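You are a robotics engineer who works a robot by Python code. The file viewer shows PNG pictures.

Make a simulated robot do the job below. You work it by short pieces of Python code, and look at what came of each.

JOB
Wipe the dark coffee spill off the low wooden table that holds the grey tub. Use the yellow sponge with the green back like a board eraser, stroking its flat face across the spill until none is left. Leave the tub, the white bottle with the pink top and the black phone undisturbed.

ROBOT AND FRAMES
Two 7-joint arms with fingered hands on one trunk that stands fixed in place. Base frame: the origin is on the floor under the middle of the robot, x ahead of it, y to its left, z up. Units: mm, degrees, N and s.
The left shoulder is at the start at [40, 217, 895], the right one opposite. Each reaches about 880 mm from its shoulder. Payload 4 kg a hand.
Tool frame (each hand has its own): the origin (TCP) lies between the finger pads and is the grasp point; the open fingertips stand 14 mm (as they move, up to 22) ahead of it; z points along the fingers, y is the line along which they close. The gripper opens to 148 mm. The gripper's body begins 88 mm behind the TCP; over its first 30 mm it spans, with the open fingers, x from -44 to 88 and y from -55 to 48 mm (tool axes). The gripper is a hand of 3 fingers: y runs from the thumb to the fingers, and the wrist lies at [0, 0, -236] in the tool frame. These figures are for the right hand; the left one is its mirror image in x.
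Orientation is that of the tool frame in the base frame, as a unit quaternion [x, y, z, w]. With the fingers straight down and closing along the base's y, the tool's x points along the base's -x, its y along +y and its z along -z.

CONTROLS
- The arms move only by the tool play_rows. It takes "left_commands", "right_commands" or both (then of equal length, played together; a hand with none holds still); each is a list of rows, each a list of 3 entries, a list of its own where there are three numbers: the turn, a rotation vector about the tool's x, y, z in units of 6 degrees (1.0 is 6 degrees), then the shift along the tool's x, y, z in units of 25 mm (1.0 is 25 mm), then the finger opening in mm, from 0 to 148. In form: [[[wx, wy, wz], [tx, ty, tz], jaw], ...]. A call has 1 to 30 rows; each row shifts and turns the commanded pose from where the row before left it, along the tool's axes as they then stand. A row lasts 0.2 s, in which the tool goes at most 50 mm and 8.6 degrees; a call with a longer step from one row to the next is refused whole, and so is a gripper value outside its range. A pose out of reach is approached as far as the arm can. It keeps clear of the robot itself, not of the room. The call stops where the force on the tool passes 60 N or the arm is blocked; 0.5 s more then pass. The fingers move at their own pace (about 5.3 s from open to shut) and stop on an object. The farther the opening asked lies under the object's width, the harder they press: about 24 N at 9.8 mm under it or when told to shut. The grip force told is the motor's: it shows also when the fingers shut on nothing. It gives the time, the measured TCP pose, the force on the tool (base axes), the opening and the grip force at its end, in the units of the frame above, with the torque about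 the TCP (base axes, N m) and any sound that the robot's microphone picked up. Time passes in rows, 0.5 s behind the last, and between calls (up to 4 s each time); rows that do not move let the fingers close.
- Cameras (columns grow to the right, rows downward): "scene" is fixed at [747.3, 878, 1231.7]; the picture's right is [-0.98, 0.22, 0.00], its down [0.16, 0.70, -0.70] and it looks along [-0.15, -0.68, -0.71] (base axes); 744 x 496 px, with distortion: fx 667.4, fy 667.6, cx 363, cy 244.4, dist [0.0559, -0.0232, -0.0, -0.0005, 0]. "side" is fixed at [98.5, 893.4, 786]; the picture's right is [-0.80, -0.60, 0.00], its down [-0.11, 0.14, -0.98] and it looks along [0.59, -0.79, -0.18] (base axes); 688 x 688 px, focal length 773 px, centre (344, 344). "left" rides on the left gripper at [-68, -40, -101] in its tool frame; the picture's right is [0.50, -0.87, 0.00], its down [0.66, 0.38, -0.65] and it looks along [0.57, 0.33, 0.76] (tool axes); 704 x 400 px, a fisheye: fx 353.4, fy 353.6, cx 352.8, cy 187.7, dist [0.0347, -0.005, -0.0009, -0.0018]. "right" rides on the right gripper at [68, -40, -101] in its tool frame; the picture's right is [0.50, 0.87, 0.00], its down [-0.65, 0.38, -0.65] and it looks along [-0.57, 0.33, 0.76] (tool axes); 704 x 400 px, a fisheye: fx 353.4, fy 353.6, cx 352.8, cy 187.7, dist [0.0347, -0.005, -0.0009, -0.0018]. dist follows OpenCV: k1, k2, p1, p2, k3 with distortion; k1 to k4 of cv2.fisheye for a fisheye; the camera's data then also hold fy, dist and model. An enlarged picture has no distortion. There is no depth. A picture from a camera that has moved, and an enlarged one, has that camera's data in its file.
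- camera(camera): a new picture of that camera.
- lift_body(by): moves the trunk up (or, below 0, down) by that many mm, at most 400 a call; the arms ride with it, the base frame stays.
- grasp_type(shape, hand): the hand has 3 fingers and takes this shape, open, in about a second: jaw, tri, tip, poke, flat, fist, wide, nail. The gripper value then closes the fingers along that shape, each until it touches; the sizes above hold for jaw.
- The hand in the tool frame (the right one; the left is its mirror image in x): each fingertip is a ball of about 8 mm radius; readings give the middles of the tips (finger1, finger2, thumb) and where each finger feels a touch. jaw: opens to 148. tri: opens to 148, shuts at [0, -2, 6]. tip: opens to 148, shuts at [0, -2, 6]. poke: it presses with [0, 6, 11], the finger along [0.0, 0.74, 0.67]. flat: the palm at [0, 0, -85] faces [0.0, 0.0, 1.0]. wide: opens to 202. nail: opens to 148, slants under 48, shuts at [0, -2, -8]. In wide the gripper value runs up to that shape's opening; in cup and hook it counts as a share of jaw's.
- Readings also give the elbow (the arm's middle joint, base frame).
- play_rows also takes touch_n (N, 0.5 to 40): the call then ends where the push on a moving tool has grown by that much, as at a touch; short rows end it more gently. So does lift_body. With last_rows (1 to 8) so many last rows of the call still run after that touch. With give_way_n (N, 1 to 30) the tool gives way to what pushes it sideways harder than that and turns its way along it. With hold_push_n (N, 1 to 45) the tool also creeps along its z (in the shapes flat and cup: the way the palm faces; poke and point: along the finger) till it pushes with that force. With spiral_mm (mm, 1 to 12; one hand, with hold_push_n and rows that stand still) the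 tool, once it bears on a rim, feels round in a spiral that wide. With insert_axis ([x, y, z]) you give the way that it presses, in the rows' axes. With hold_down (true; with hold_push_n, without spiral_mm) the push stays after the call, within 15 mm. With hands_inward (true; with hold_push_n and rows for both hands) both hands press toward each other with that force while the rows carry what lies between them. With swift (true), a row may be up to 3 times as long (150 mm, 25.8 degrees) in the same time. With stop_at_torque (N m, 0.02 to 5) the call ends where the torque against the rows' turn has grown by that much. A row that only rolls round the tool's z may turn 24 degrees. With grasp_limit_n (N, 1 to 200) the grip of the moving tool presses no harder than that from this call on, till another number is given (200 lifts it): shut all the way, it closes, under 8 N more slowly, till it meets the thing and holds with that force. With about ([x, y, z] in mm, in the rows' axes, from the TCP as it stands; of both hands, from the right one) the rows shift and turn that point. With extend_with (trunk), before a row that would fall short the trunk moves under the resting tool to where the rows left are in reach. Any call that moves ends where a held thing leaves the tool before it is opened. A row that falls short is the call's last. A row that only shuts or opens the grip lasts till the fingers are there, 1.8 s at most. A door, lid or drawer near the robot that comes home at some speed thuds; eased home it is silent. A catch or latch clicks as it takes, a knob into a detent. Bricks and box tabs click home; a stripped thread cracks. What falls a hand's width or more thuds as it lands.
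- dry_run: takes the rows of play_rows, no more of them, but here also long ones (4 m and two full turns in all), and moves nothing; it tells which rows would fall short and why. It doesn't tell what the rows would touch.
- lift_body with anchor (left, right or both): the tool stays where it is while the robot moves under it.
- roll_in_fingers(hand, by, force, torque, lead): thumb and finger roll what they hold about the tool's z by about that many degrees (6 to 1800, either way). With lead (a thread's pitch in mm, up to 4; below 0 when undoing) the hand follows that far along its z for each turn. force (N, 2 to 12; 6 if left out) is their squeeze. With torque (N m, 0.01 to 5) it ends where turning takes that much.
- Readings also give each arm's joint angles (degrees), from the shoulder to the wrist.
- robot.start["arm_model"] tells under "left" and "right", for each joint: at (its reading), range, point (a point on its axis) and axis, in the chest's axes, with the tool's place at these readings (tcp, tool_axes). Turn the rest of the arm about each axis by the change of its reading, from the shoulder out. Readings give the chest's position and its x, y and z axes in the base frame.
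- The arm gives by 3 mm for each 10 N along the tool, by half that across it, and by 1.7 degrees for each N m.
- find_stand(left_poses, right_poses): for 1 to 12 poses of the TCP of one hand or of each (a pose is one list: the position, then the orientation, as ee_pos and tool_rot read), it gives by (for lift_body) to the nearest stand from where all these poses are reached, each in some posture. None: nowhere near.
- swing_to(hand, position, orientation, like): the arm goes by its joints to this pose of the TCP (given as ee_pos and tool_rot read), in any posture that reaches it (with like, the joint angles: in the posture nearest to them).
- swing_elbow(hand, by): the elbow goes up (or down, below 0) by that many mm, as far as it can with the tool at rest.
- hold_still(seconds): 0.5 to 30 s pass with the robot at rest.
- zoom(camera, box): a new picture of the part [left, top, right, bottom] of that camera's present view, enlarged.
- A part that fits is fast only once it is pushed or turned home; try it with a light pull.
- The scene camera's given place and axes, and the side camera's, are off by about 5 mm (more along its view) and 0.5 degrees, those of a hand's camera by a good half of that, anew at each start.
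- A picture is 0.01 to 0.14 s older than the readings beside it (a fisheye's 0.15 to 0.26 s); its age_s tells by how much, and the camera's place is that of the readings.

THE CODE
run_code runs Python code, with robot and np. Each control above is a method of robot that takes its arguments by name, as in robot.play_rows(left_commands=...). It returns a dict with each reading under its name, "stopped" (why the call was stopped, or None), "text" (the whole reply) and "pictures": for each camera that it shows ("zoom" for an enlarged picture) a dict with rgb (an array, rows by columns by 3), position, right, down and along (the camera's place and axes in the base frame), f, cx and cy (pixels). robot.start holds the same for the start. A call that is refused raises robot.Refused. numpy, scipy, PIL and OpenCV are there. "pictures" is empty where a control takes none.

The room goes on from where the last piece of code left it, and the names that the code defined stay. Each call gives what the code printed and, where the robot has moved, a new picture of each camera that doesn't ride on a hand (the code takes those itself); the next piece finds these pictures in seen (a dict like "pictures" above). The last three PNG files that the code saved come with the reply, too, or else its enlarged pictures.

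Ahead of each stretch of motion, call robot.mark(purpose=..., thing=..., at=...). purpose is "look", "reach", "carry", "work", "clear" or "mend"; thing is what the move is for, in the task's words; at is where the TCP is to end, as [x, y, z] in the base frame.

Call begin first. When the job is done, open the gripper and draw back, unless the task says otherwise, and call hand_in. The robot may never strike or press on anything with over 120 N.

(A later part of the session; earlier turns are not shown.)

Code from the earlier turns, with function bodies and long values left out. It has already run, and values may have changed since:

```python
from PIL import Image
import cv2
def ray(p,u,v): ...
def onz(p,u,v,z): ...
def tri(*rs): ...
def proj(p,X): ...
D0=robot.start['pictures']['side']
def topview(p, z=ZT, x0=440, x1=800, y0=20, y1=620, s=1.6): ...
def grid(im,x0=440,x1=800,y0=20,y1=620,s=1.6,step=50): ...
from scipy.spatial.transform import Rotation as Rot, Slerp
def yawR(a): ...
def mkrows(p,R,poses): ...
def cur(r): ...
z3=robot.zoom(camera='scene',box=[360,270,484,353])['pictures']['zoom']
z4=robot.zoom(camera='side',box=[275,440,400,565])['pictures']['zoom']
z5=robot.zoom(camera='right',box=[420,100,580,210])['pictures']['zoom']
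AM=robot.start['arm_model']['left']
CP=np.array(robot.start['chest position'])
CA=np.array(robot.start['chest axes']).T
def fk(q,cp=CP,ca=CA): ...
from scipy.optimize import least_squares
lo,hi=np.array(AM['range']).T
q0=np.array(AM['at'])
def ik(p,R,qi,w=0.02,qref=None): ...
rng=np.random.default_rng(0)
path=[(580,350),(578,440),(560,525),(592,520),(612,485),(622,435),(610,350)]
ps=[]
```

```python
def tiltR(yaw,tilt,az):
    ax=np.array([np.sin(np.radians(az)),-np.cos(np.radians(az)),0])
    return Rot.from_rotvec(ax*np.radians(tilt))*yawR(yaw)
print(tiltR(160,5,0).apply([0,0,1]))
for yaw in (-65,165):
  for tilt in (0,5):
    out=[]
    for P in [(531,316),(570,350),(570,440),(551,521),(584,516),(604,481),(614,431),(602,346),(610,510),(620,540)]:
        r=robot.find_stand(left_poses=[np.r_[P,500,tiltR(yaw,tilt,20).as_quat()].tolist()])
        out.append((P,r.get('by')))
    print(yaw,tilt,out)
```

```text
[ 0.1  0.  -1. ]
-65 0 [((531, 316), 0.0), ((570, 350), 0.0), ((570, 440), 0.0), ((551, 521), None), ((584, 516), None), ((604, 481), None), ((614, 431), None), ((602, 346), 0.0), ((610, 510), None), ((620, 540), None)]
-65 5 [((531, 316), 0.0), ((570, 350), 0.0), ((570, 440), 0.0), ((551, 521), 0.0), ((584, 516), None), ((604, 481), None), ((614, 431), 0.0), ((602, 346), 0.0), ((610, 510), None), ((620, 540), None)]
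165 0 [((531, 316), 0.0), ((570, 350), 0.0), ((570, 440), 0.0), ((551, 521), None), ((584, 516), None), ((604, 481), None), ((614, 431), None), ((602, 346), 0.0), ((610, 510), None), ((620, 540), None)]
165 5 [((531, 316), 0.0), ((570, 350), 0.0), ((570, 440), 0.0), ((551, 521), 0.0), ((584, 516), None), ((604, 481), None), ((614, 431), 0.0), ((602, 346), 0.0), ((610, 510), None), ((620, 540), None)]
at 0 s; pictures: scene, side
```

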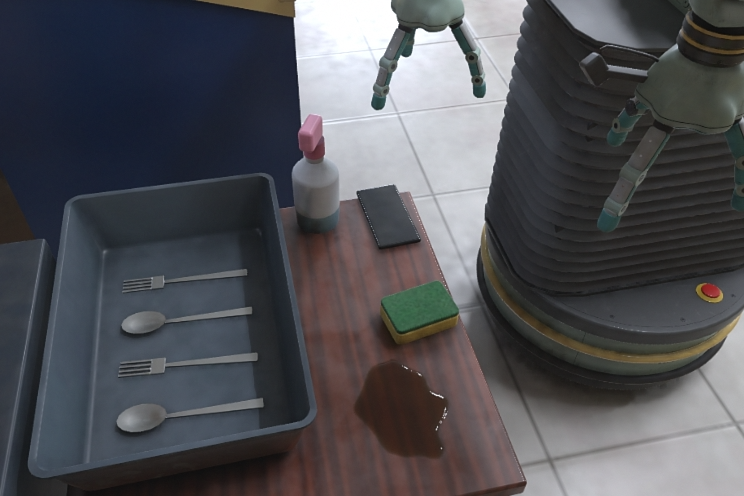

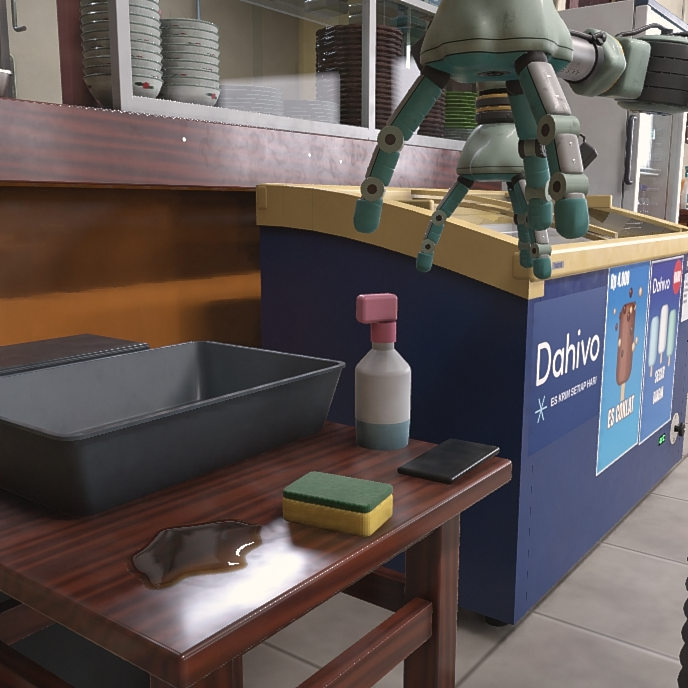

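```python
p,R=cur(robot.start)
for z in (660,502):
  for rad in (590,605,620,635,650,670):
    P=np.array([40+rad*np.cos(np.radians(25)),217+rad*np.sin(np.radians(25)),z])
    d=robot.dry_run(left_commands=mkrows(p,R,[(P,yawR(40),110)]));print(z,rad,d['text'].split('\n')[0])
```

```text
660 590 every row is in reach
660 605 every row is in reach
660 620 left hand would fall short: row 1 (row 1: joint 1, 2 at its end (1 is at the shoulder); short by 10.0 mm and 1.0 degrees; another posture of the arm reaches the last pose; with extend_with the robot looks for a place from which the rows are in reach)
660 635 left hand would fall short: row 1 (row 1: joint 1, 2 at its end (1 is at the shoulder); short by 24.0 mm and 3.0 degrees; another posture of the arm reaches the last pose; with extend_with the robot looks for a place from which the rows are in reach)
660 650 left hand would fall short: row 1 (row 1: joint 1, 2 at its end (1 is at the shoulder); short by 39.0 mm and 5.0 degrees; no clear posture reaches the last pose from here; it does with the tool turned by [10.0, -11.0, 0.0] degrees about the base axes; with extend_with the robot looks for a place from which the rows are in reach)
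660 670 left hand would fall short: row 1 (row 1: joint 1, 2 at its end (1 is at the shoulder); short by 57.0 mm and 7.0 degrees; no clear posture reaches the last pose from here; it does with the tool turned by [19.0, -23.0, 0.0] degrees about the base axes; with extend_with the robot looks for a place from which the rows are in reach)
502 590 left hand would fall short: row 1 (row 1: joint 1, 2 at its end (1 is at the shoulder); short by 74.0 mm and 8.0 degrees; another posture of the arm reaches the last pose; with extend_with the robot looks for a place from which the rows are in reach)
502 605 left hand would fall short: row 1 (row 1: joint 1, 2 at its end (1 is at the shoulder); short by 83.0 mm and 9.0 degrees; another posture of the arm reaches the last pose; with extend_with the robot looks for a place from which the rows are in reach)
502 620 left hand would fall short: row 1 (row 1: joint 1, 2 at its end (1 is at the shoulder); short by 94.0 mm and 10.0 degrees; another posture of the arm reaches the last pose; with extend_with the robot looks for a place from which the rows are in reach)
502 635 left hand would fall short: row 1 (row 1: joint 1 at its end (1 is at the shoulder); short by 106.0 mm and 11.0 degrees; the last pose is in reach with the trunk moved by -50.0 mm; with extend_with the robot looks for a place from which the rows are in reach)
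502 650 left hand would fall short: row 1 (row 1: joint 1, 2 at its end (1 is at the shoulder); short by 116.0 mm and 11.0 degrees; no clear posture reaches the last pose from here; it does with the tool turned by [19.0, -23.0, 0.0] degrees about the base axes; with extend_with the robot looks for a place from which the rows are in reach)
502 670 left hand would fall short: row 1 (row 1: joint 1, 2 at its end (1 is at the shoulder); short by 131.0 mm and 12.0 degrees; no clear posture reaches the last pose from here; it does with the tool turned by [19.0, -23.0, 0.0] degrees about the base axes; with extend_with the robot looks for a place from which the rows are in reach)
at 0 s; pictures: scene, side
```

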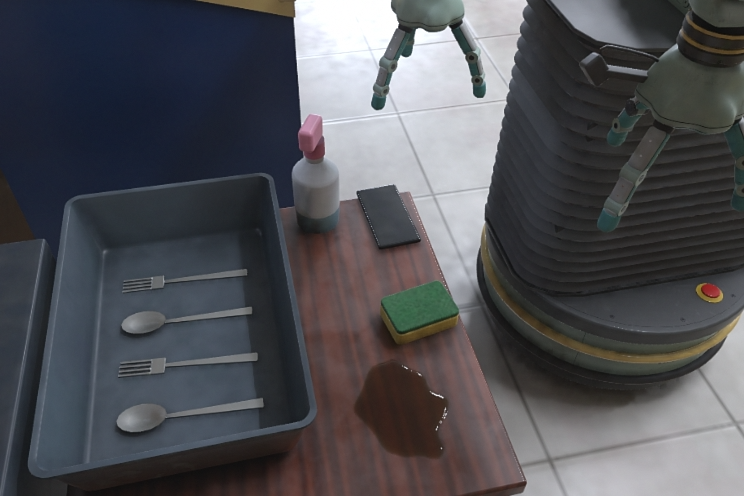

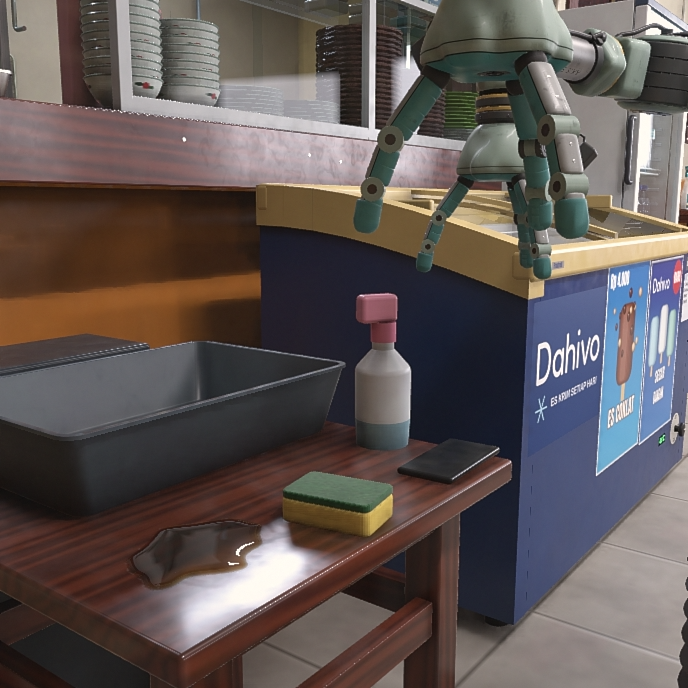

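```python
def U(ph): return np.array([np.cos(np.radians(ph)),np.sin(np.radians(ph)),0])
TILT=5
def handR(ph): return tiltR(ph+30,TILT,ph)
SC=np.array([540,317,0.]);PH0=10
Rg=handR(PH0);zt=Rg.apply([0,0,1])
tipc=SC-9*U(PH0)+[0,0,496]
G=tipc-8*zt
PRE=G-115*zt
print(G,PRE)
tips=np.array(robot.start['left_fingertips'])
for q1,q3 in ((70,-75),(82,-92),(95,-108)):
    qg,e=ik(PRE,Rg,np.array([q1,50,q3,90,-120,90,-40.]));print(qg,e,fk(qg)[2][3])
    for t in np.linspace(0,1,9):
        a,b,pts=fk(q0+(qg-q0)*t);T=a+b.apply(tips);print('    sw',a,np.degrees(np.arccos(-b.apply([0,0,1])[2])).round(1),T[T[:,2].argmin()])
    q=qg
    for c,ph in [((540,317),10)]+[(c,18) for c in path]:
        P=np.r_[c,504]-9.7*U(ph)
        q,e=ik(P,handR(ph),q);print('  ',c,q,e.round(1),fk(q)[2][3])
```

```text
[530.5 315.3 504. ] [520.6 313.6 618.5]
[  81.4   52.4  -84.7   98.2 -132.4  104.5  -37.1] 0.002604584012946653 [284.7 487.5 859.9]
    sw [334.4 415.7 782.6] 0.2 [334.5 334.2 776.8]
    sw [330.7 453.9 759.1] 4.7 [252.  476.3 747.9]
    sw [333.1 471.8 722.9] 8.9 [251.8 478.4 709.8]
    sw [346.  469.2 682. ] 12.4 [384.8 539.3 665.8]
    sw [369.8 448.9 644.4] 14.5 [402.2 521.  623.4]
    sw [402.1 416.3 616.5] 14.8 [430.7 489.4 593.5]
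    sw [439.3 378.5 601.9] 12.5 [466.7 452.7 581. ]
    sw [479.2 342.3 602.2] 7.5 [506.7 418.1 588.2]
    sw [520.6 313.6 618.5] 5.0 [440.3 298.7 605.9]
   (540, 317) [  68.3   48.4  -84.5   89.1 -135.2   90.6  -34.5] 0.0 [287.7 469.7 798.8]
   (580, 350) [  69.3   45.   -83.    75.4 -132.7   90.1  -37.1] 0.0 [302.9 453.8 798.7]
   (578, 440) [  68.7   50.   -81.6   66.2 -127.5   86.9  -50.4] 0.0 [281.9 477.4 804.9]
   (560, 525) [  67.7   54.4  -80.2   56.9 -122.5   84.6  -63.8] 0.0 [261.6 496.2 809.2]
   (592, 520) [  69.9   47.1  -80.4   43.9 -121.7   85.2  -70. ] 0.0 [296.2 463.8 806.1]
   (612, 485) [  70.9   43.   -81.    42.9 -123.    85.8  -66.9] 0.0 [313.6 443.8 804.6]
   (622, 435) [  71.2   40.9  -81.8   48.9 -125.6   86.8  -58.9] 0.0 [321.4 433.3 802.8]
   (610, 350) [  70.5   40.1  -82.7   65.1 -131.3   89.7  -42.6] 0.0 [323.  429.2 798. ]
[  88.    52.4  -94.6   98.2 -126.    97.5  -33.2] 0.002107243801457333 [286.8 487.6 883.2]
    sw [334.4 415.7 782.6] 0.2 [334.5 334.2 776.8]
    sw [329.8 453.4 757.5] 5.4 [250.8 474.7 746. ]
    sw [332.3 469.1 719.4] 10.3 [250.9 473.7 705.9]
    sw [346.1 462.8 677. ] 14.3 [383.6 533.1 658.3]
    sw [371.  438.5 639. ] 16.9 [402.3 510.2 615. ]
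    sw [403.7 403.1 611.8] 17.1 [431.7 475.5 585.7]
    sw [440.6 365.3 598.4] 14.4 [467.6 438.8 575. ]
    sw [479.5 333.2 600.1] 8.5 [507.1 408.7 584.6]
    sw [520.6 313.6 618.5] 5.0 [440.3 298.7 605.9]
   (540, 317) [  74.6   48.4  -94.6   89.1 -128.8   84.   -30.3] 0.0 [295.2 469.8 821.4]
   (580, 350) [  74.7   45.2  -93.    75.4 -125.4   83.9  -33.5] 0.0 [309.  454.3 819.2]
   (578, 440) [  74.    50.2  -91.9   66.2 -120.1   81.5  -47.6] 0.0 [286.9 478.1 822.4]
   (560, 525) [  72.7   54.6  -90.6   56.9 -115.    79.9  -61.7] 0.0 [265.8 496.9 823.7]
   (592, 520) [  73.6   47.3  -90.3   43.9 -113.3   81.1  -68.2] 0.0 [299.2 464.5 817.6]
   (612, 485) [  74.3   43.2  -90.8   42.9 -114.4   81.7  -65.1] 0.0 [316.6 444.4 816.1]
   (622, 435) [  74.9   41.1  -91.5   48.9 -117.1   82.2  -56.7] 0.0 [325.  433.9 816.4]
   (610, 350) [  75.1   40.3  -92.3   65.1 -123.4   84.   -39.4] 0.0 [328.1 429.8 816.2]
[  94.9   51.7 -105.    98.2 -119.5   90.3  -29.8] 0.0021055585766523947 [289.5 485.  907.8]
    sw [334.4 415.7 782.6] 0.2 [334.5 334.2 776.8]
    sw [328.9 452.7 755.5] 6.1 [249.8 472.8 743.5]
    sw [331.7 465.5 714.9] 11.9 [250.4 468.4 701.1]
    sw [346.9 454.7 670.8] 16.6 [383.3 524.7 649.3]
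    sw [373.1 425.5 632.6] 19.5 [403.6 496.3 605.2]
    sw [406.1 386.8 606.3] 19.7 [433.8 457.9 576.9]
    sw [442.1 349.  594.3] 16.4 [469.3 421.6 568. ]
    sw [479.9 322.2 597.5] 9.6 [507.8 397.2 580.3]
    sw [520.6 313.6 618.5] 5.0 [440.3 298.7 605.9]
   (540, 317) [  80.9   47.7 -105.    89.1 -122.4   77.2  -26.5] 0.0 [303.3 466.9 844.4]
   (580, 350) [  80.2   44.6 -103.2   75.4 -118.    77.6  -30.3] 0.0 [315.8 452.1 839.8]
   (578, 440) [  79.2   49.8 -102.2   66.2 -112.6   76.   -45.3] 0.0 [292.8 476.6 839.7]
   (560, 525) [  77.6   54.3 -101.    56.9 -107.4   75.2  -60.1] 0.0 [270.8 496.  837.9]
   (592, 520) [  77.2   47.1 -100.1   43.9 -104.9   77.1  -67. ] 0.0 [303.  463.7 828.9]
   (612, 485) [  77.6   42.9 -100.4   42.9 -105.8   77.7  -63.9] 0.0 [320.2 443.6 827.3]
   (622, 435) [  78.5   40.8 -101.2   48.9 -108.6   77.7  -55. ] 0.0 [329.2 432.8 829.7]
   (610, 350) [  79.7   39.8 -102.1   65.1 -115.3   78.2  -36.7] 0.0 [333.8 428.  834.5]
at 0 s; pictures: none, as the robot has not moved
```

```python
robot.mark(purpose='reach',thing='yellow sponge with the green back',at=G.tolist())
r=robot.swing_to(hand='left',position=PRE.tolist(),orientation=Rg.as_quat().tolist(),like=[85,52.4,-90,98.2,-129,101,-35])
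print(r['text'])
L=robot.camera(camera='left')['pictures']['left']
def box(c,ph,z,l=47.5,w=32.5):
    return np.array([np.r_[c[:2],z]+a*l*U(ph)+b*w*U(ph+90) for a,b in[(1,1),(1,-1),(-1,-1),(-1,1)]])
def draw(p,polys,sc=1):
    im=cv2.resize(p['rgb'],None,fx=sc,fy=sc,interpolation=cv2.INTER_CUBIC).copy()
    for P in polys:
        Q=np.concatenate([np.linspace(P[i],P[(i+1)%len(P)],8) for i in range(len(P))])
        cv2.polylines(im,[np.round(proj(p,Q)*sc).astype(np.int32)],True,(255,0,255),1)
    return im
Image.fromarray(draw(L,[box(SC,10,509.5)],2)).save('l.png')
Image.fromarray(grid(topview(L,509.5,470,610,250,390,5),470,610,250,390,5,20)).save('a.png')
```

```text
time_s: 4.5
left_ee_pos: [520.9, 313.9, 618.1]
left_tool_rot: [-0.342, 0.939, -0.008, 0.042]
left_wrist_force: [0.4, -0.2, 0.1]
left_torque: [0.02, -0.01, 0.02]
left_width: 147.9
left_grasp_force: 0.1
left_shape: jaw
left_fingertips: [[-70.4, 41.3, 5.5], [71.7, 40.6, 5.5], [-0.1, -81.5, 5.7]]
left_joint angles: [85.1, 52.8, -89.8, 99.2, -129.1, 101.2, -34.5]
left_elbow: [283.2, 489.1, 876.6]
right_ee_pos: [490.3, 89.5, 723.5]
right_tool_rot: [0.001, 1.0, -0.001, 0.0]
right_wrist_force: [-0.6, -0.5, -0.3]
right_torque: [-0.04, 0.03, 0.04]
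right_width: 147.9
right_grasp_force: 0.1
right_shape: jaw
right_fingertips: [[70.6, 41.3, 5.7], [-70.7, 41.1, 5.5], [-0.4, -82.5, 5.9]]
right_joint angles: [99.1, -1.3, -90.6, 77.0, 134.9, -111.1, 24.4]
right_elbow: [398.6, -176.5, 949.4]
trunk travel left (down, up): [-66.0, 440.0]
chest position: [4.5, 1.7, 893.6]
chest axes: [[1.0, 0.0, -0.0048], [0.0, 1.0, -0.0018], [0.0048, 0.0018, 1.0]]
at 4 s; pictures: scene, side, l.png, a.png
```

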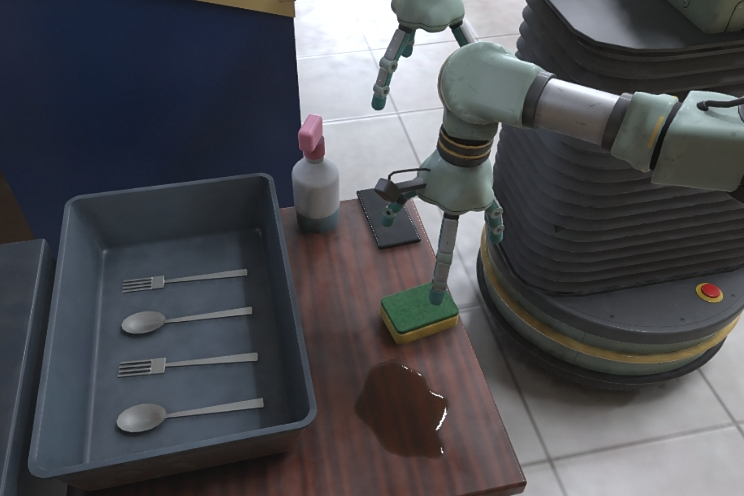

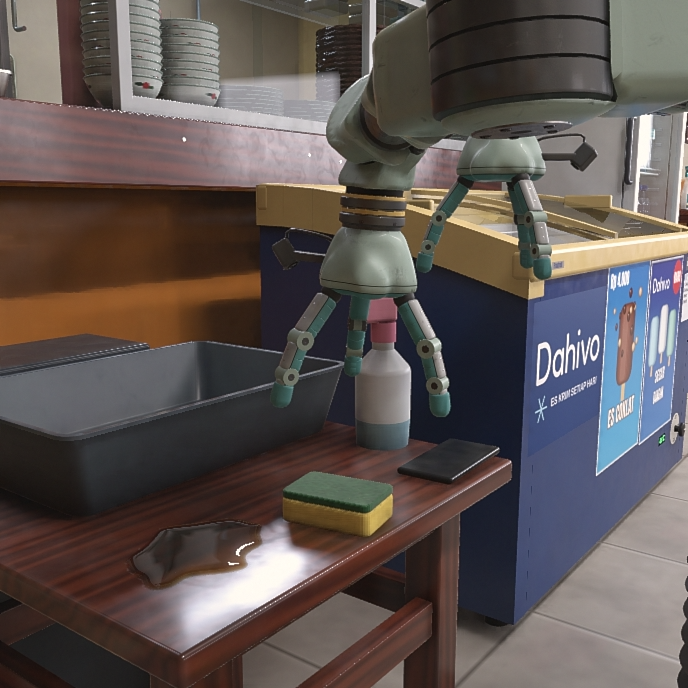

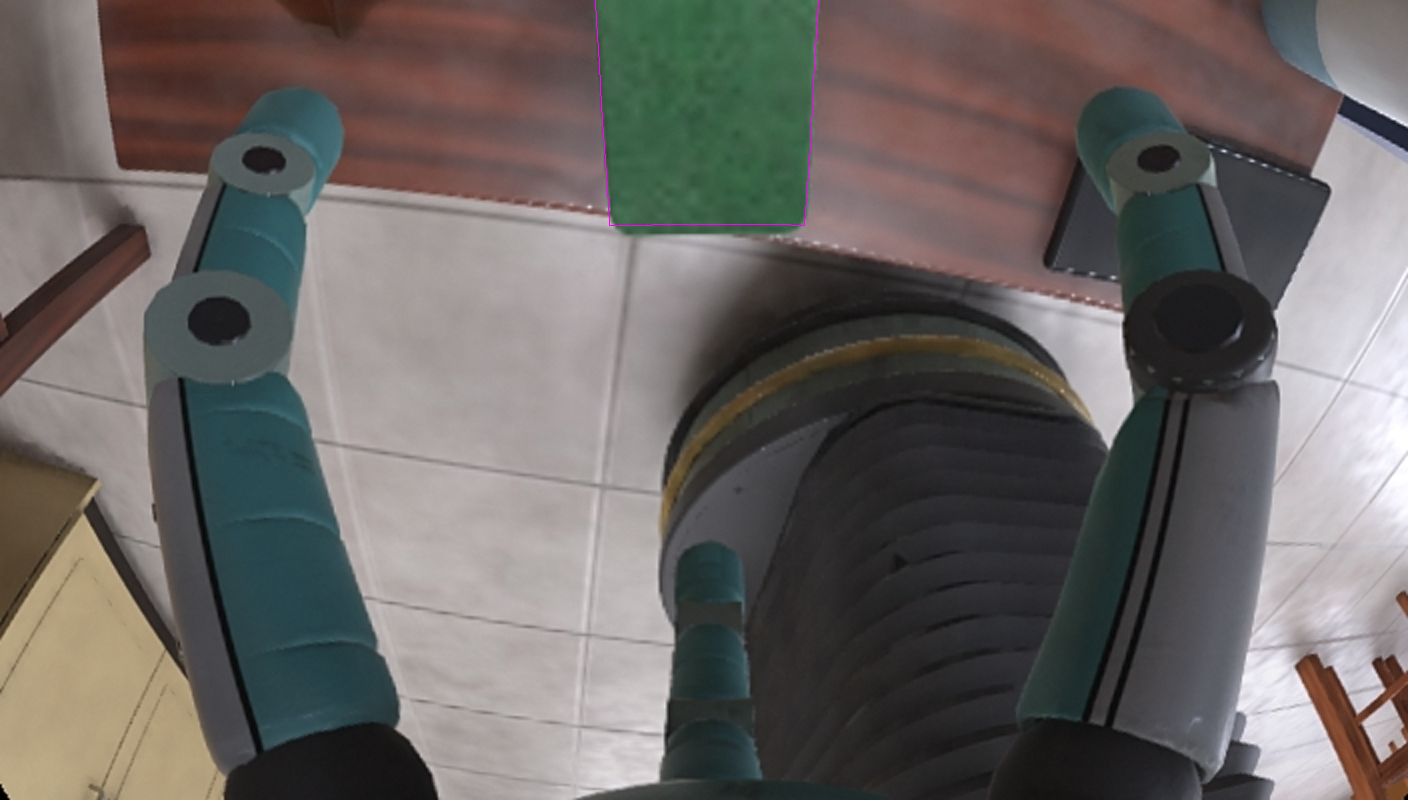

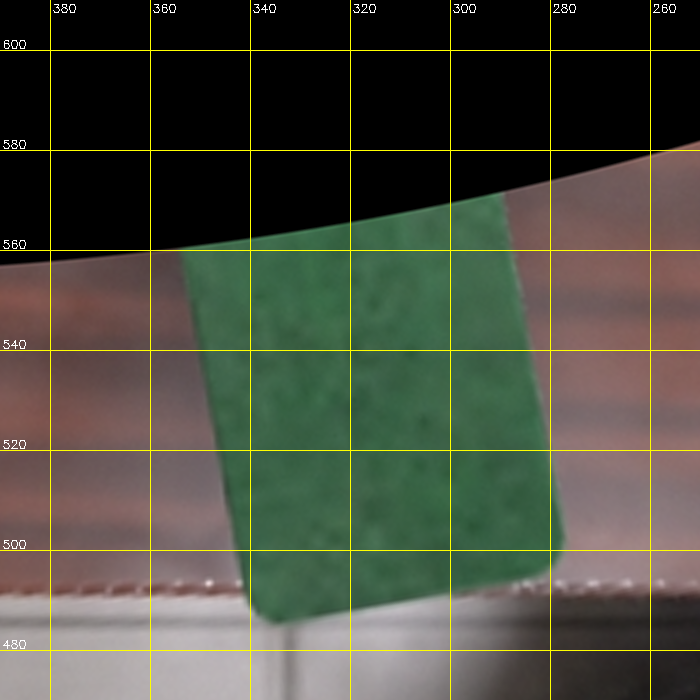

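```python
def tipsW(r):
    p,R=cur(r);return p+R.apply(np.array(r['left_fingertips']))
T=tipsW(r);print(T)
def circ(pic,T,rad=8):
    im=pic['rgb'].copy()
    for X in T:
        uv=proj(pic,X)[0];d=(X-pic['position'])@pic['along']
        cv2.circle(im,tuple(int(v) for v in np.round(uv)),int(round(rad*pic['f']/d)),(255,0,255),1)
    return im
a=robot.zoom(camera='side',box=[260,280,470,490])['pictures']['zoom']
b=robot.zoom(camera='scene',box=[340,180,540,320])['pictures']['zoom']
Image.fromarray(circ(a,T)).save('a.png');Image.fromarray(circ(b,T)).save('b.png');Image.fromarray(circ(L,T)).save('c.png')
```

```text
[[548.6 390.9 616. ]
 [440.6 299.  605.6]
 [573.7 251.6 616. ]]
at 4 s; pictures: a.png, b.png, c.png
```

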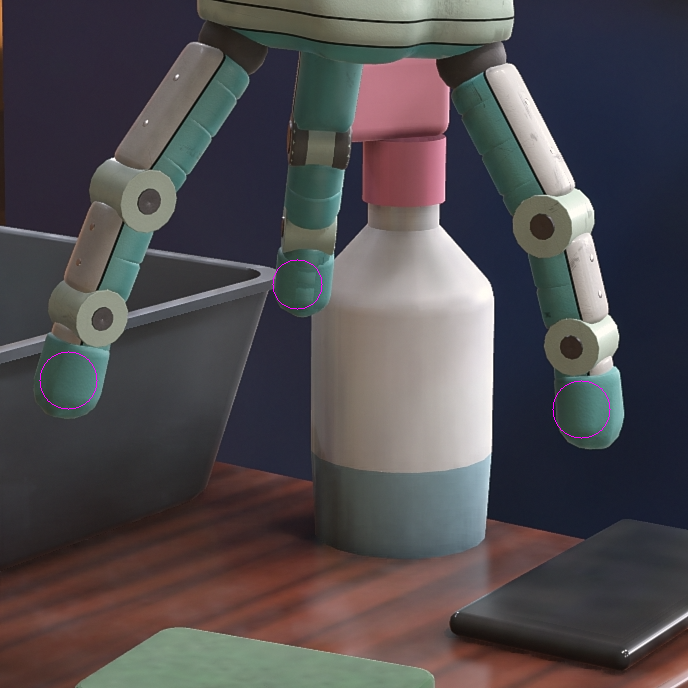

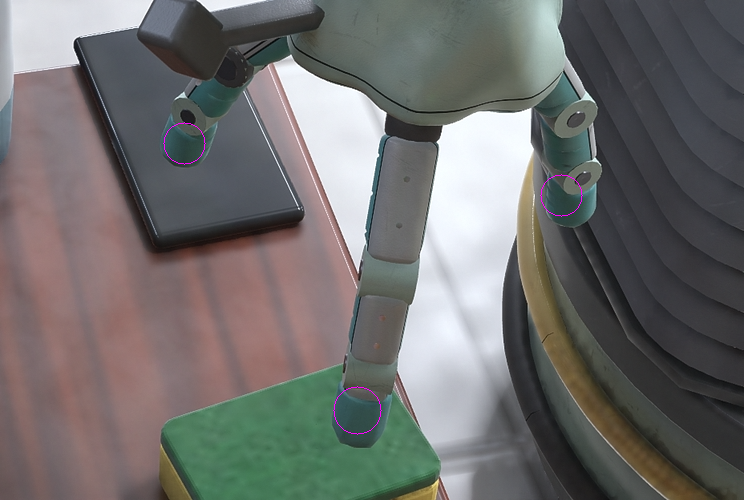

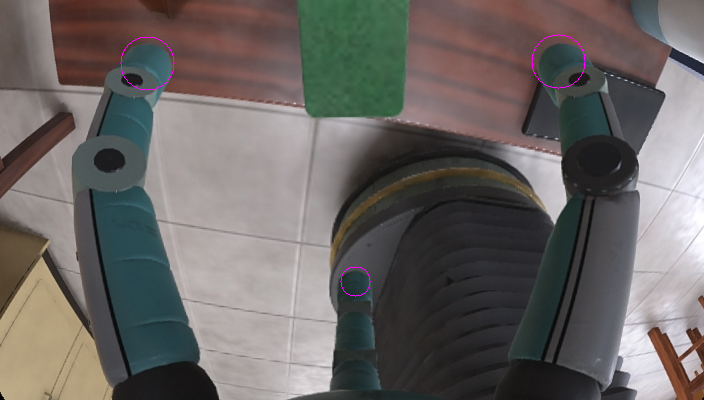

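```python
SC=np.array([538.5,316.8,0.])
G=SC-9*U(PH0)+[0,0,496.5]-13.5*zt
def ease(n):
    t=np.arange(1,n+1)/n;return t*t*(3-2*t)
def line(p,R,q,Q,n,jaw):
    s=Slerp([0,1],Rot.concatenate([R,Q]))
    return [(p+(np.array(q)-p)*e,s(min(e,1)),jaw) for e in ease(n)]
def show(r):
    print('\n'.join(l for l in r['text'].split('\n') if not l.startswith(('right_','chest axes'))));print('stopped',r['stopped']);print('tips',tipsW(r).round(1).tolist())
p,R=cur(r)
rows=mkrows(p,R,line(p,R,G,Rg,8,102))
print(robot.dry_run(left_commands=rows)['text'])
robot.mark(purpose='reach',thing='yellow sponge with the green back',at=G.tolist())
r=robot.play_rows(left_commands=rows);show(r);print(G)
L=robot.camera(camera='left')['pictures']['left']
Image.fromarray(draw(L,[box(SC,10,509.5)],2)).save('l.png')
a=robot.zoom(camera='side',box=[255,400,425,570])['pictures']['zoom'];Image.fromarray(a['rgb']).save('a.png')
```

```text
every row is in reach
left fingertips at the last pose, as now bent (base frame): [[557.0, 392.0, 508.0], [448.0, 301.0, 497.0], [581.0, 252.0, 508.0]]
time_s: 6.5
left_ee_pos: [527.9, 314.8, 510.2]
left_tool_rot: [-0.342, 0.939, -0.008, 0.041]
left_wrist_force: [0.0, 0.0, -1.2]
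left_torque: [-0.01, 0.02, 0.01]
left_width: 100.9
left_grasp_force: 0.1
left_shape: jaw
left_fingertips: [[-51.4, 29.9, 6.5], [51.2, 29.4, 7.5], [-0.2, -59.0, 5.7]]
left_joint angles: [72.6, 49.4, -90.0, 91.4, -132.0, 88.2, -31.5]
left_elbow: [289.8, 472.1, 814.7]
left joints allow a turn about the tool's z of: [150.0, -220.0]
trunk travel left (down, up): [-66.0, 440.0]
chest position: [4.5, 1.7, 893.6]
stopped None
tips [[548.5, 370.8, 506.1], [470.6, 304.5, 497.8], [566.4, 269.8, 507.1]]
[528.5 315.  509.9]
at 6 s; pictures: scene, side, l.png, a.png
```

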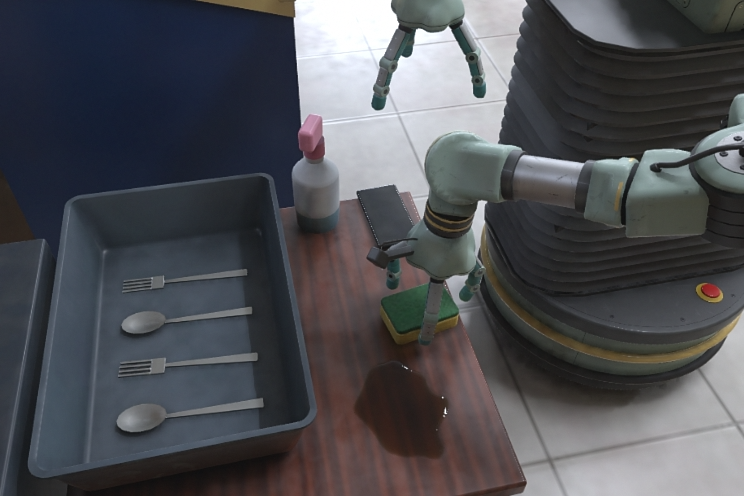

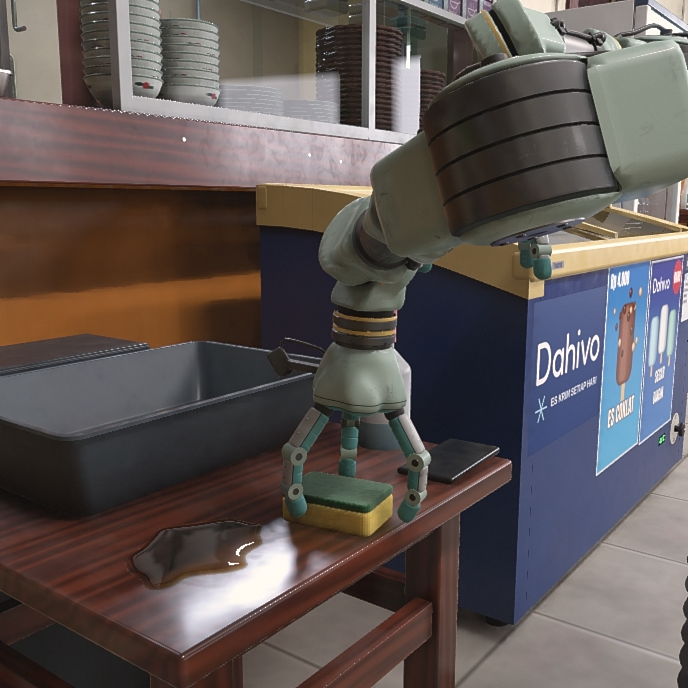

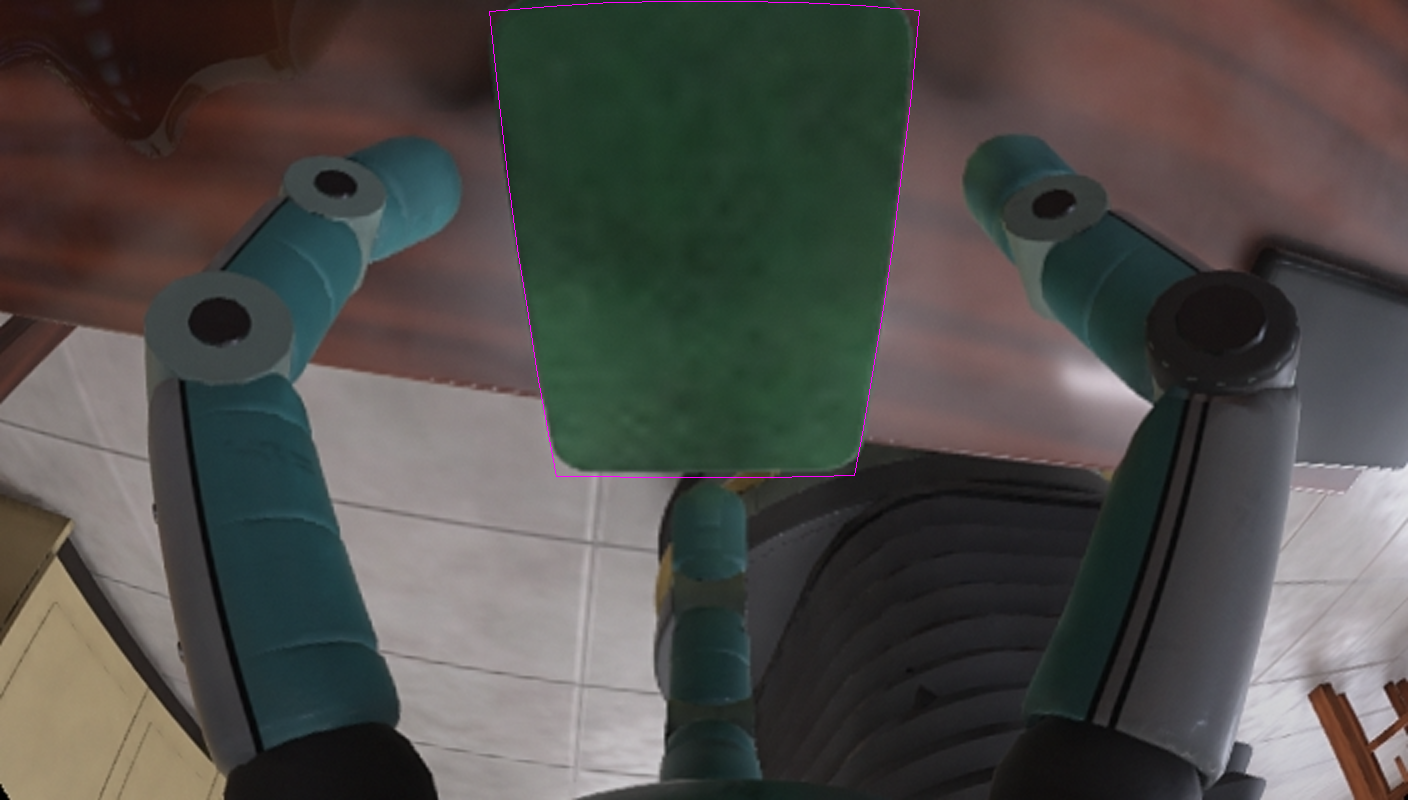

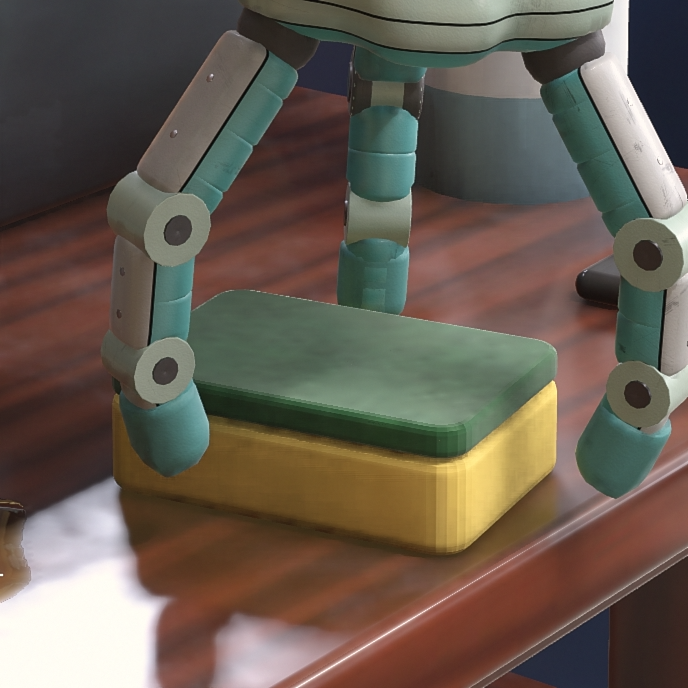

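```python
p,R=cur(r)
G2=np.array([529.3,315.1,503.3])
robot.mark(purpose='reach',thing='yellow sponge with the green back',at=G2.tolist())
poses=line(p,R,G2,R,3,67)+[(G2,R,67)]*4
r=robot.play_rows(left_commands=mkrows(p,R,poses));show(r)
L=robot.camera(camera='left')['pictures']['left']
Image.fromarray(draw(L,[box(SC,10,509.5)],2)).save('l.png')
a=robot.zoom(camera='side',box=[255,400,425,570])['pictures']['zoom'];Image.fromarray(a['rgb']).save('a.png')
```

```text
time_s: 8.4
left_ee_pos: [529.2, 314.0, 503.3]
left_tool_rot: [-0.342, 0.939, -0.008, 0.042]
left_wrist_force: [-0.7, -0.4, 1.5]
left_mean force: [-0.07, 0.35, 0.82]
left_torque: [0.01, -0.03, -0.01]
left_width: 54.9
left_grasp_force: 0.6
left_shape: jaw
left_fingertips: [[-30.2, 18.1, 6.7], [31.5, 18.4, 6.1], [-0.1, -36.4, 6.3]]
left_joint angles: [71.9, 48.8, -90.0, 90.4, -132.1, 87.4, -31.4]
left_elbow: [289.8, 473.1, 812.7]
left joints allow a turn about the tool's z of: [150.0, -220.0]
trunk travel left (down, up): [-66.0, 440.0]
chest position: [4.4, 1.6, 893.6]
stopped None
tips [[541.2, 347.4, 498.0], [493.9, 307.9, 494.1], [553.1, 286.3, 498.6]]
at 8 s; pictures: scene, side, l.png, a.png
```

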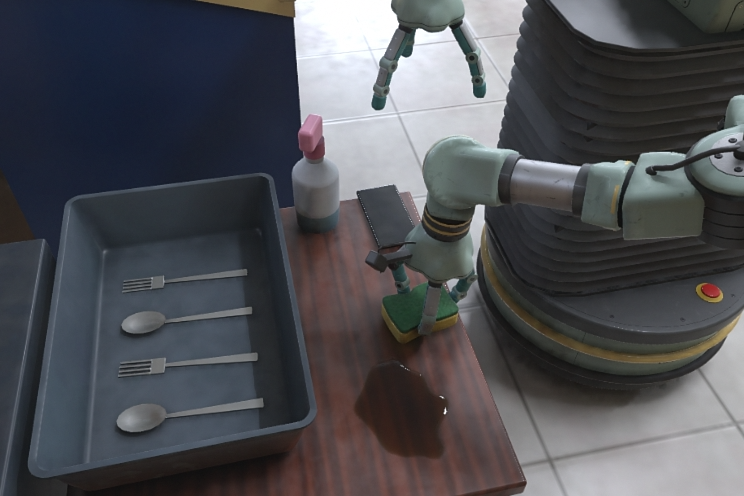

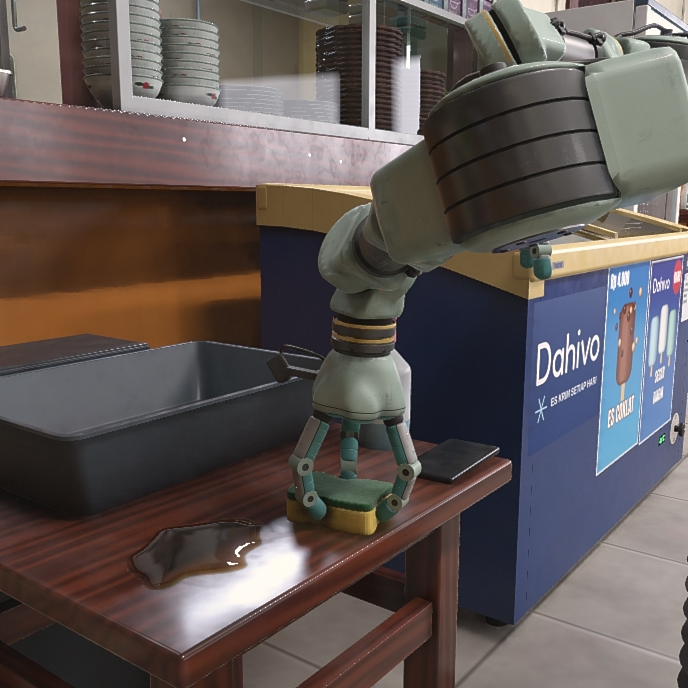

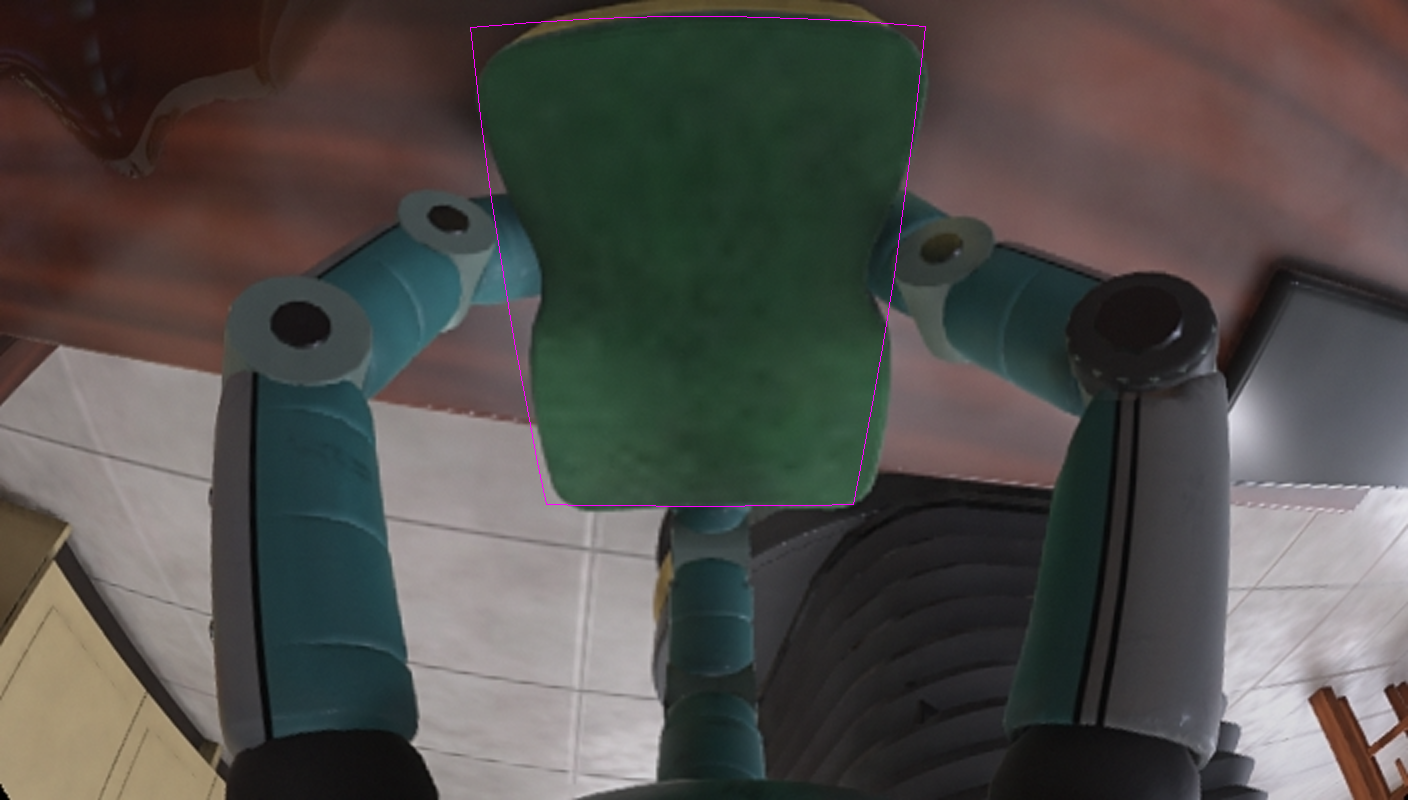

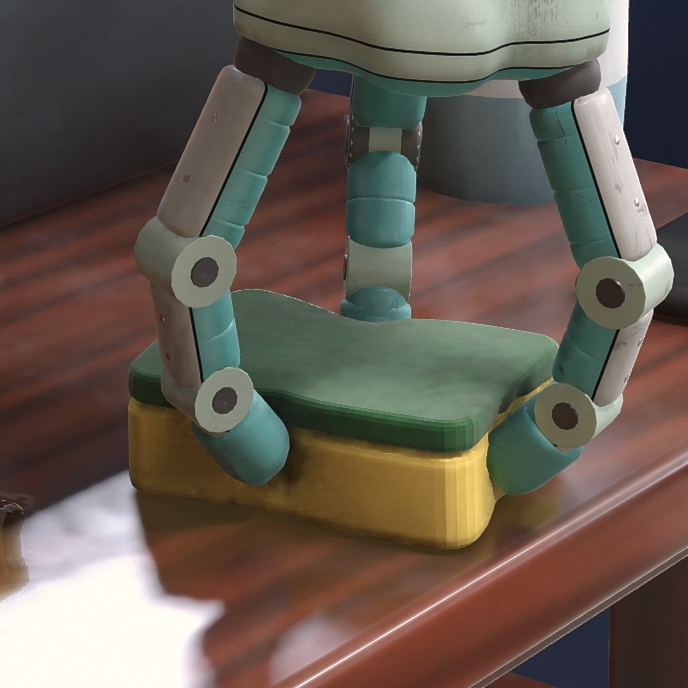

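```python
p,R=cur(r);JAW=67
OFF=np.array([10.0,2.0,0])  # sponge middle minus TCP
S1=np.array([577,332,503.5])-OFF
n=7;poses=[]
for i,e in enumerate(ease(n)):
    t=(i+1)/n
    poses.append((p+(S1-p)*e+[0,0,14*np.sin(np.pi*t)**0.8 if t<1 else 0],Rg,JAW))
robot.mark(purpose='carry',thing='yellow sponge with the green back',at=S1.tolist())
r=robot.play_rows(left_commands=mkrows(p,R,poses));show(r)
def looks(r):
    global L,a,b
    L=robot.camera(camera='left')['pictures']['left'];Image.fromarray(L['rgb']).save('l.png')
    u,v=proj(D0,cur(r)[0])[0]
    a=robot.zoom(camera='side',box=[max(0,int(u-100)),int(v-100),max(0,int(u-100))+200,int(v+100)])['pictures']['zoom'];Image.fromarray(a['rgb']).save('a.png')
    b=robot.zoom(camera='scene',box=[270,296,570,496])['pictures']['zoom'];Image.fromarray(b['rgb']).save('b.png')
looks(r)
```

```text
time_s: 10.3
left_ee_pos: [567.2, 329.7, 503.2]
left_tool_rot: [-0.341, 0.939, -0.008, 0.046]
left_wrist_force: [-0.4, -0.5, 1.4]
left_torque: [0.01, 0.0, 0.02]
left_width: 56.9
left_grasp_force: 0.2
left_shape: jaw
left_fingertips: [[-33.1, 20.6, 7.3], [34.3, 19.6, 7.3], [0.0, -38.2, 6.5]]
left_joint angles: [72.9, 45.5, -89.6, 79.6, -129.2, 86.1, -38.7]
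left_elbow: [303.5, 457.4, 815.1]
left joints allow a turn about the tool's z of: [140.0, -230.0]
trunk travel left (down, up): [-66.0, 440.0]
chest position: [4.5, 1.6, 893.6]
stopped None
tips [[580.0, 366.8, 497.7], [529.2, 322.9, 492.2], [592.2, 300.5, 498.5]]
at 10 s; pictures: scene, side, l.png, a.png, b.png
```

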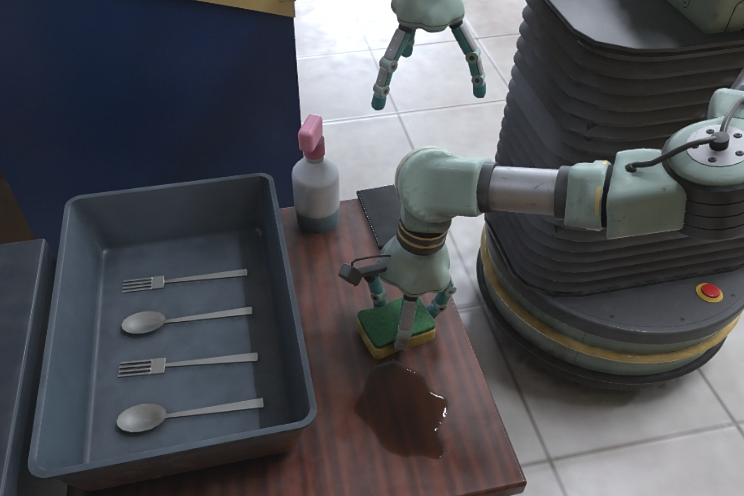

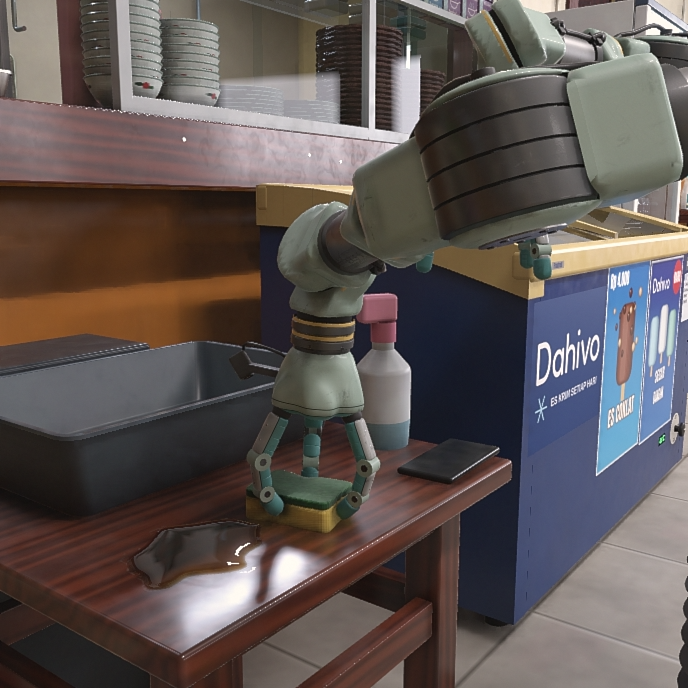

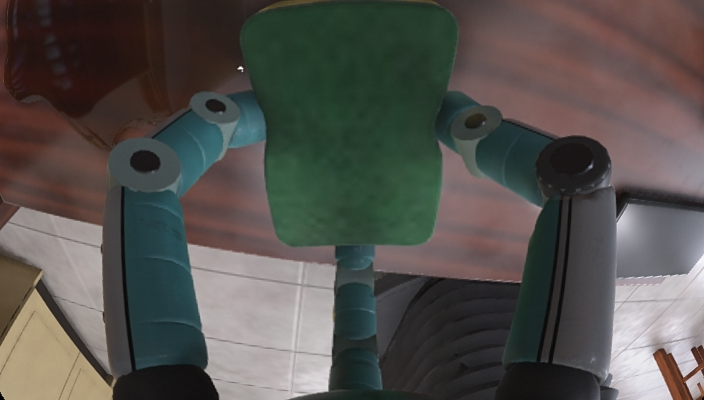

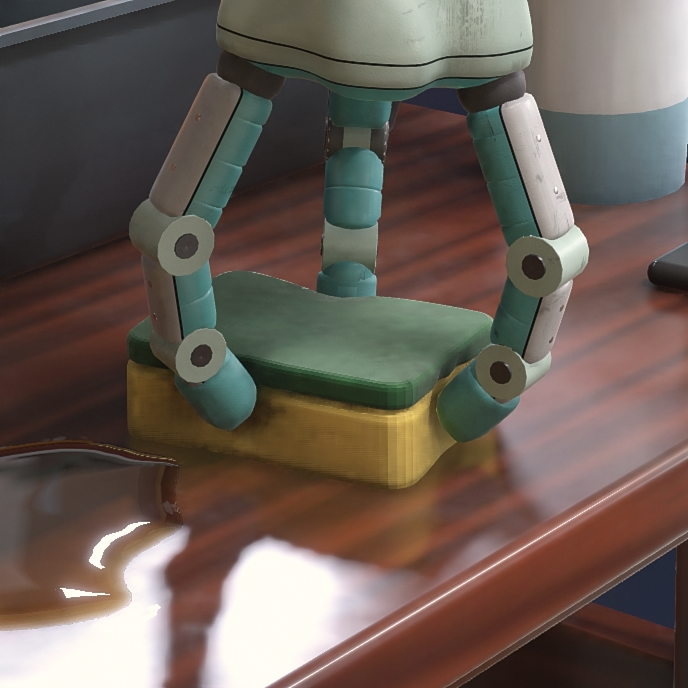

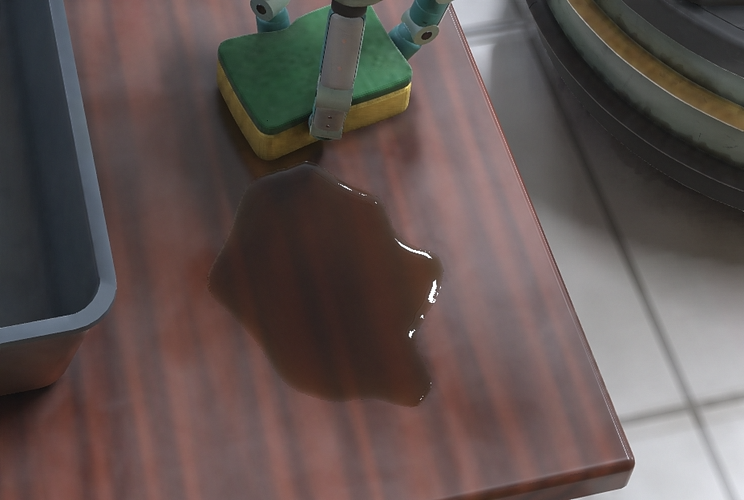

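```python
p,R=cur(r);JAW=52
P=p+[0,0,-2.5]
robot.mark(purpose='work',thing='yellow sponge on the coffee spill',at=P.tolist())
poses=[(p,R,JAW)]*2+line(p,R,P,R,2,JAW)+[(P,R,JAW)]*2
r=robot.play_rows(left_commands=mkrows(p,R,poses),grasp_limit_n=12);show(r);looks(r)
```

```text
time_s: 12.0
left_ee_pos: [566.5, 330.4, 503.0]
left_tool_rot: [-0.341, 0.939, -0.008, 0.047]
left_wrist_force: [-0.8, -0.6, 3.1]
left_mean force: [-1.05, -0.65, 2.54]
left_torque: [0.02, -0.06, 0.0]
left_width: 52.3
left_grasp_force: 0.8
left_shape: jaw
left_fingertips: [[-30.7, 19.1, 6.4], [31.1, 18.1, 6.0], [0.3, -35.0, 6.8]]
left_joint angles: [72.7, 45.4, -89.6, 79.4, -129.2, 85.8, -38.6]
left_elbow: [303.1, 456.2, 812.0]
left joints allow a turn about the tool's z of: [140.0, -230.0]
trunk travel left (down, up): [-66.0, 440.0]
chest position: [4.3, 1.5, 893.6]
stopped None
tips [[578.3, 364.8, 498.3], [531.8, 324.5, 493.6], [589.3, 303.5, 497.9]]
at 12 s; pictures: scene, side, l.png, a.png, b.png
```

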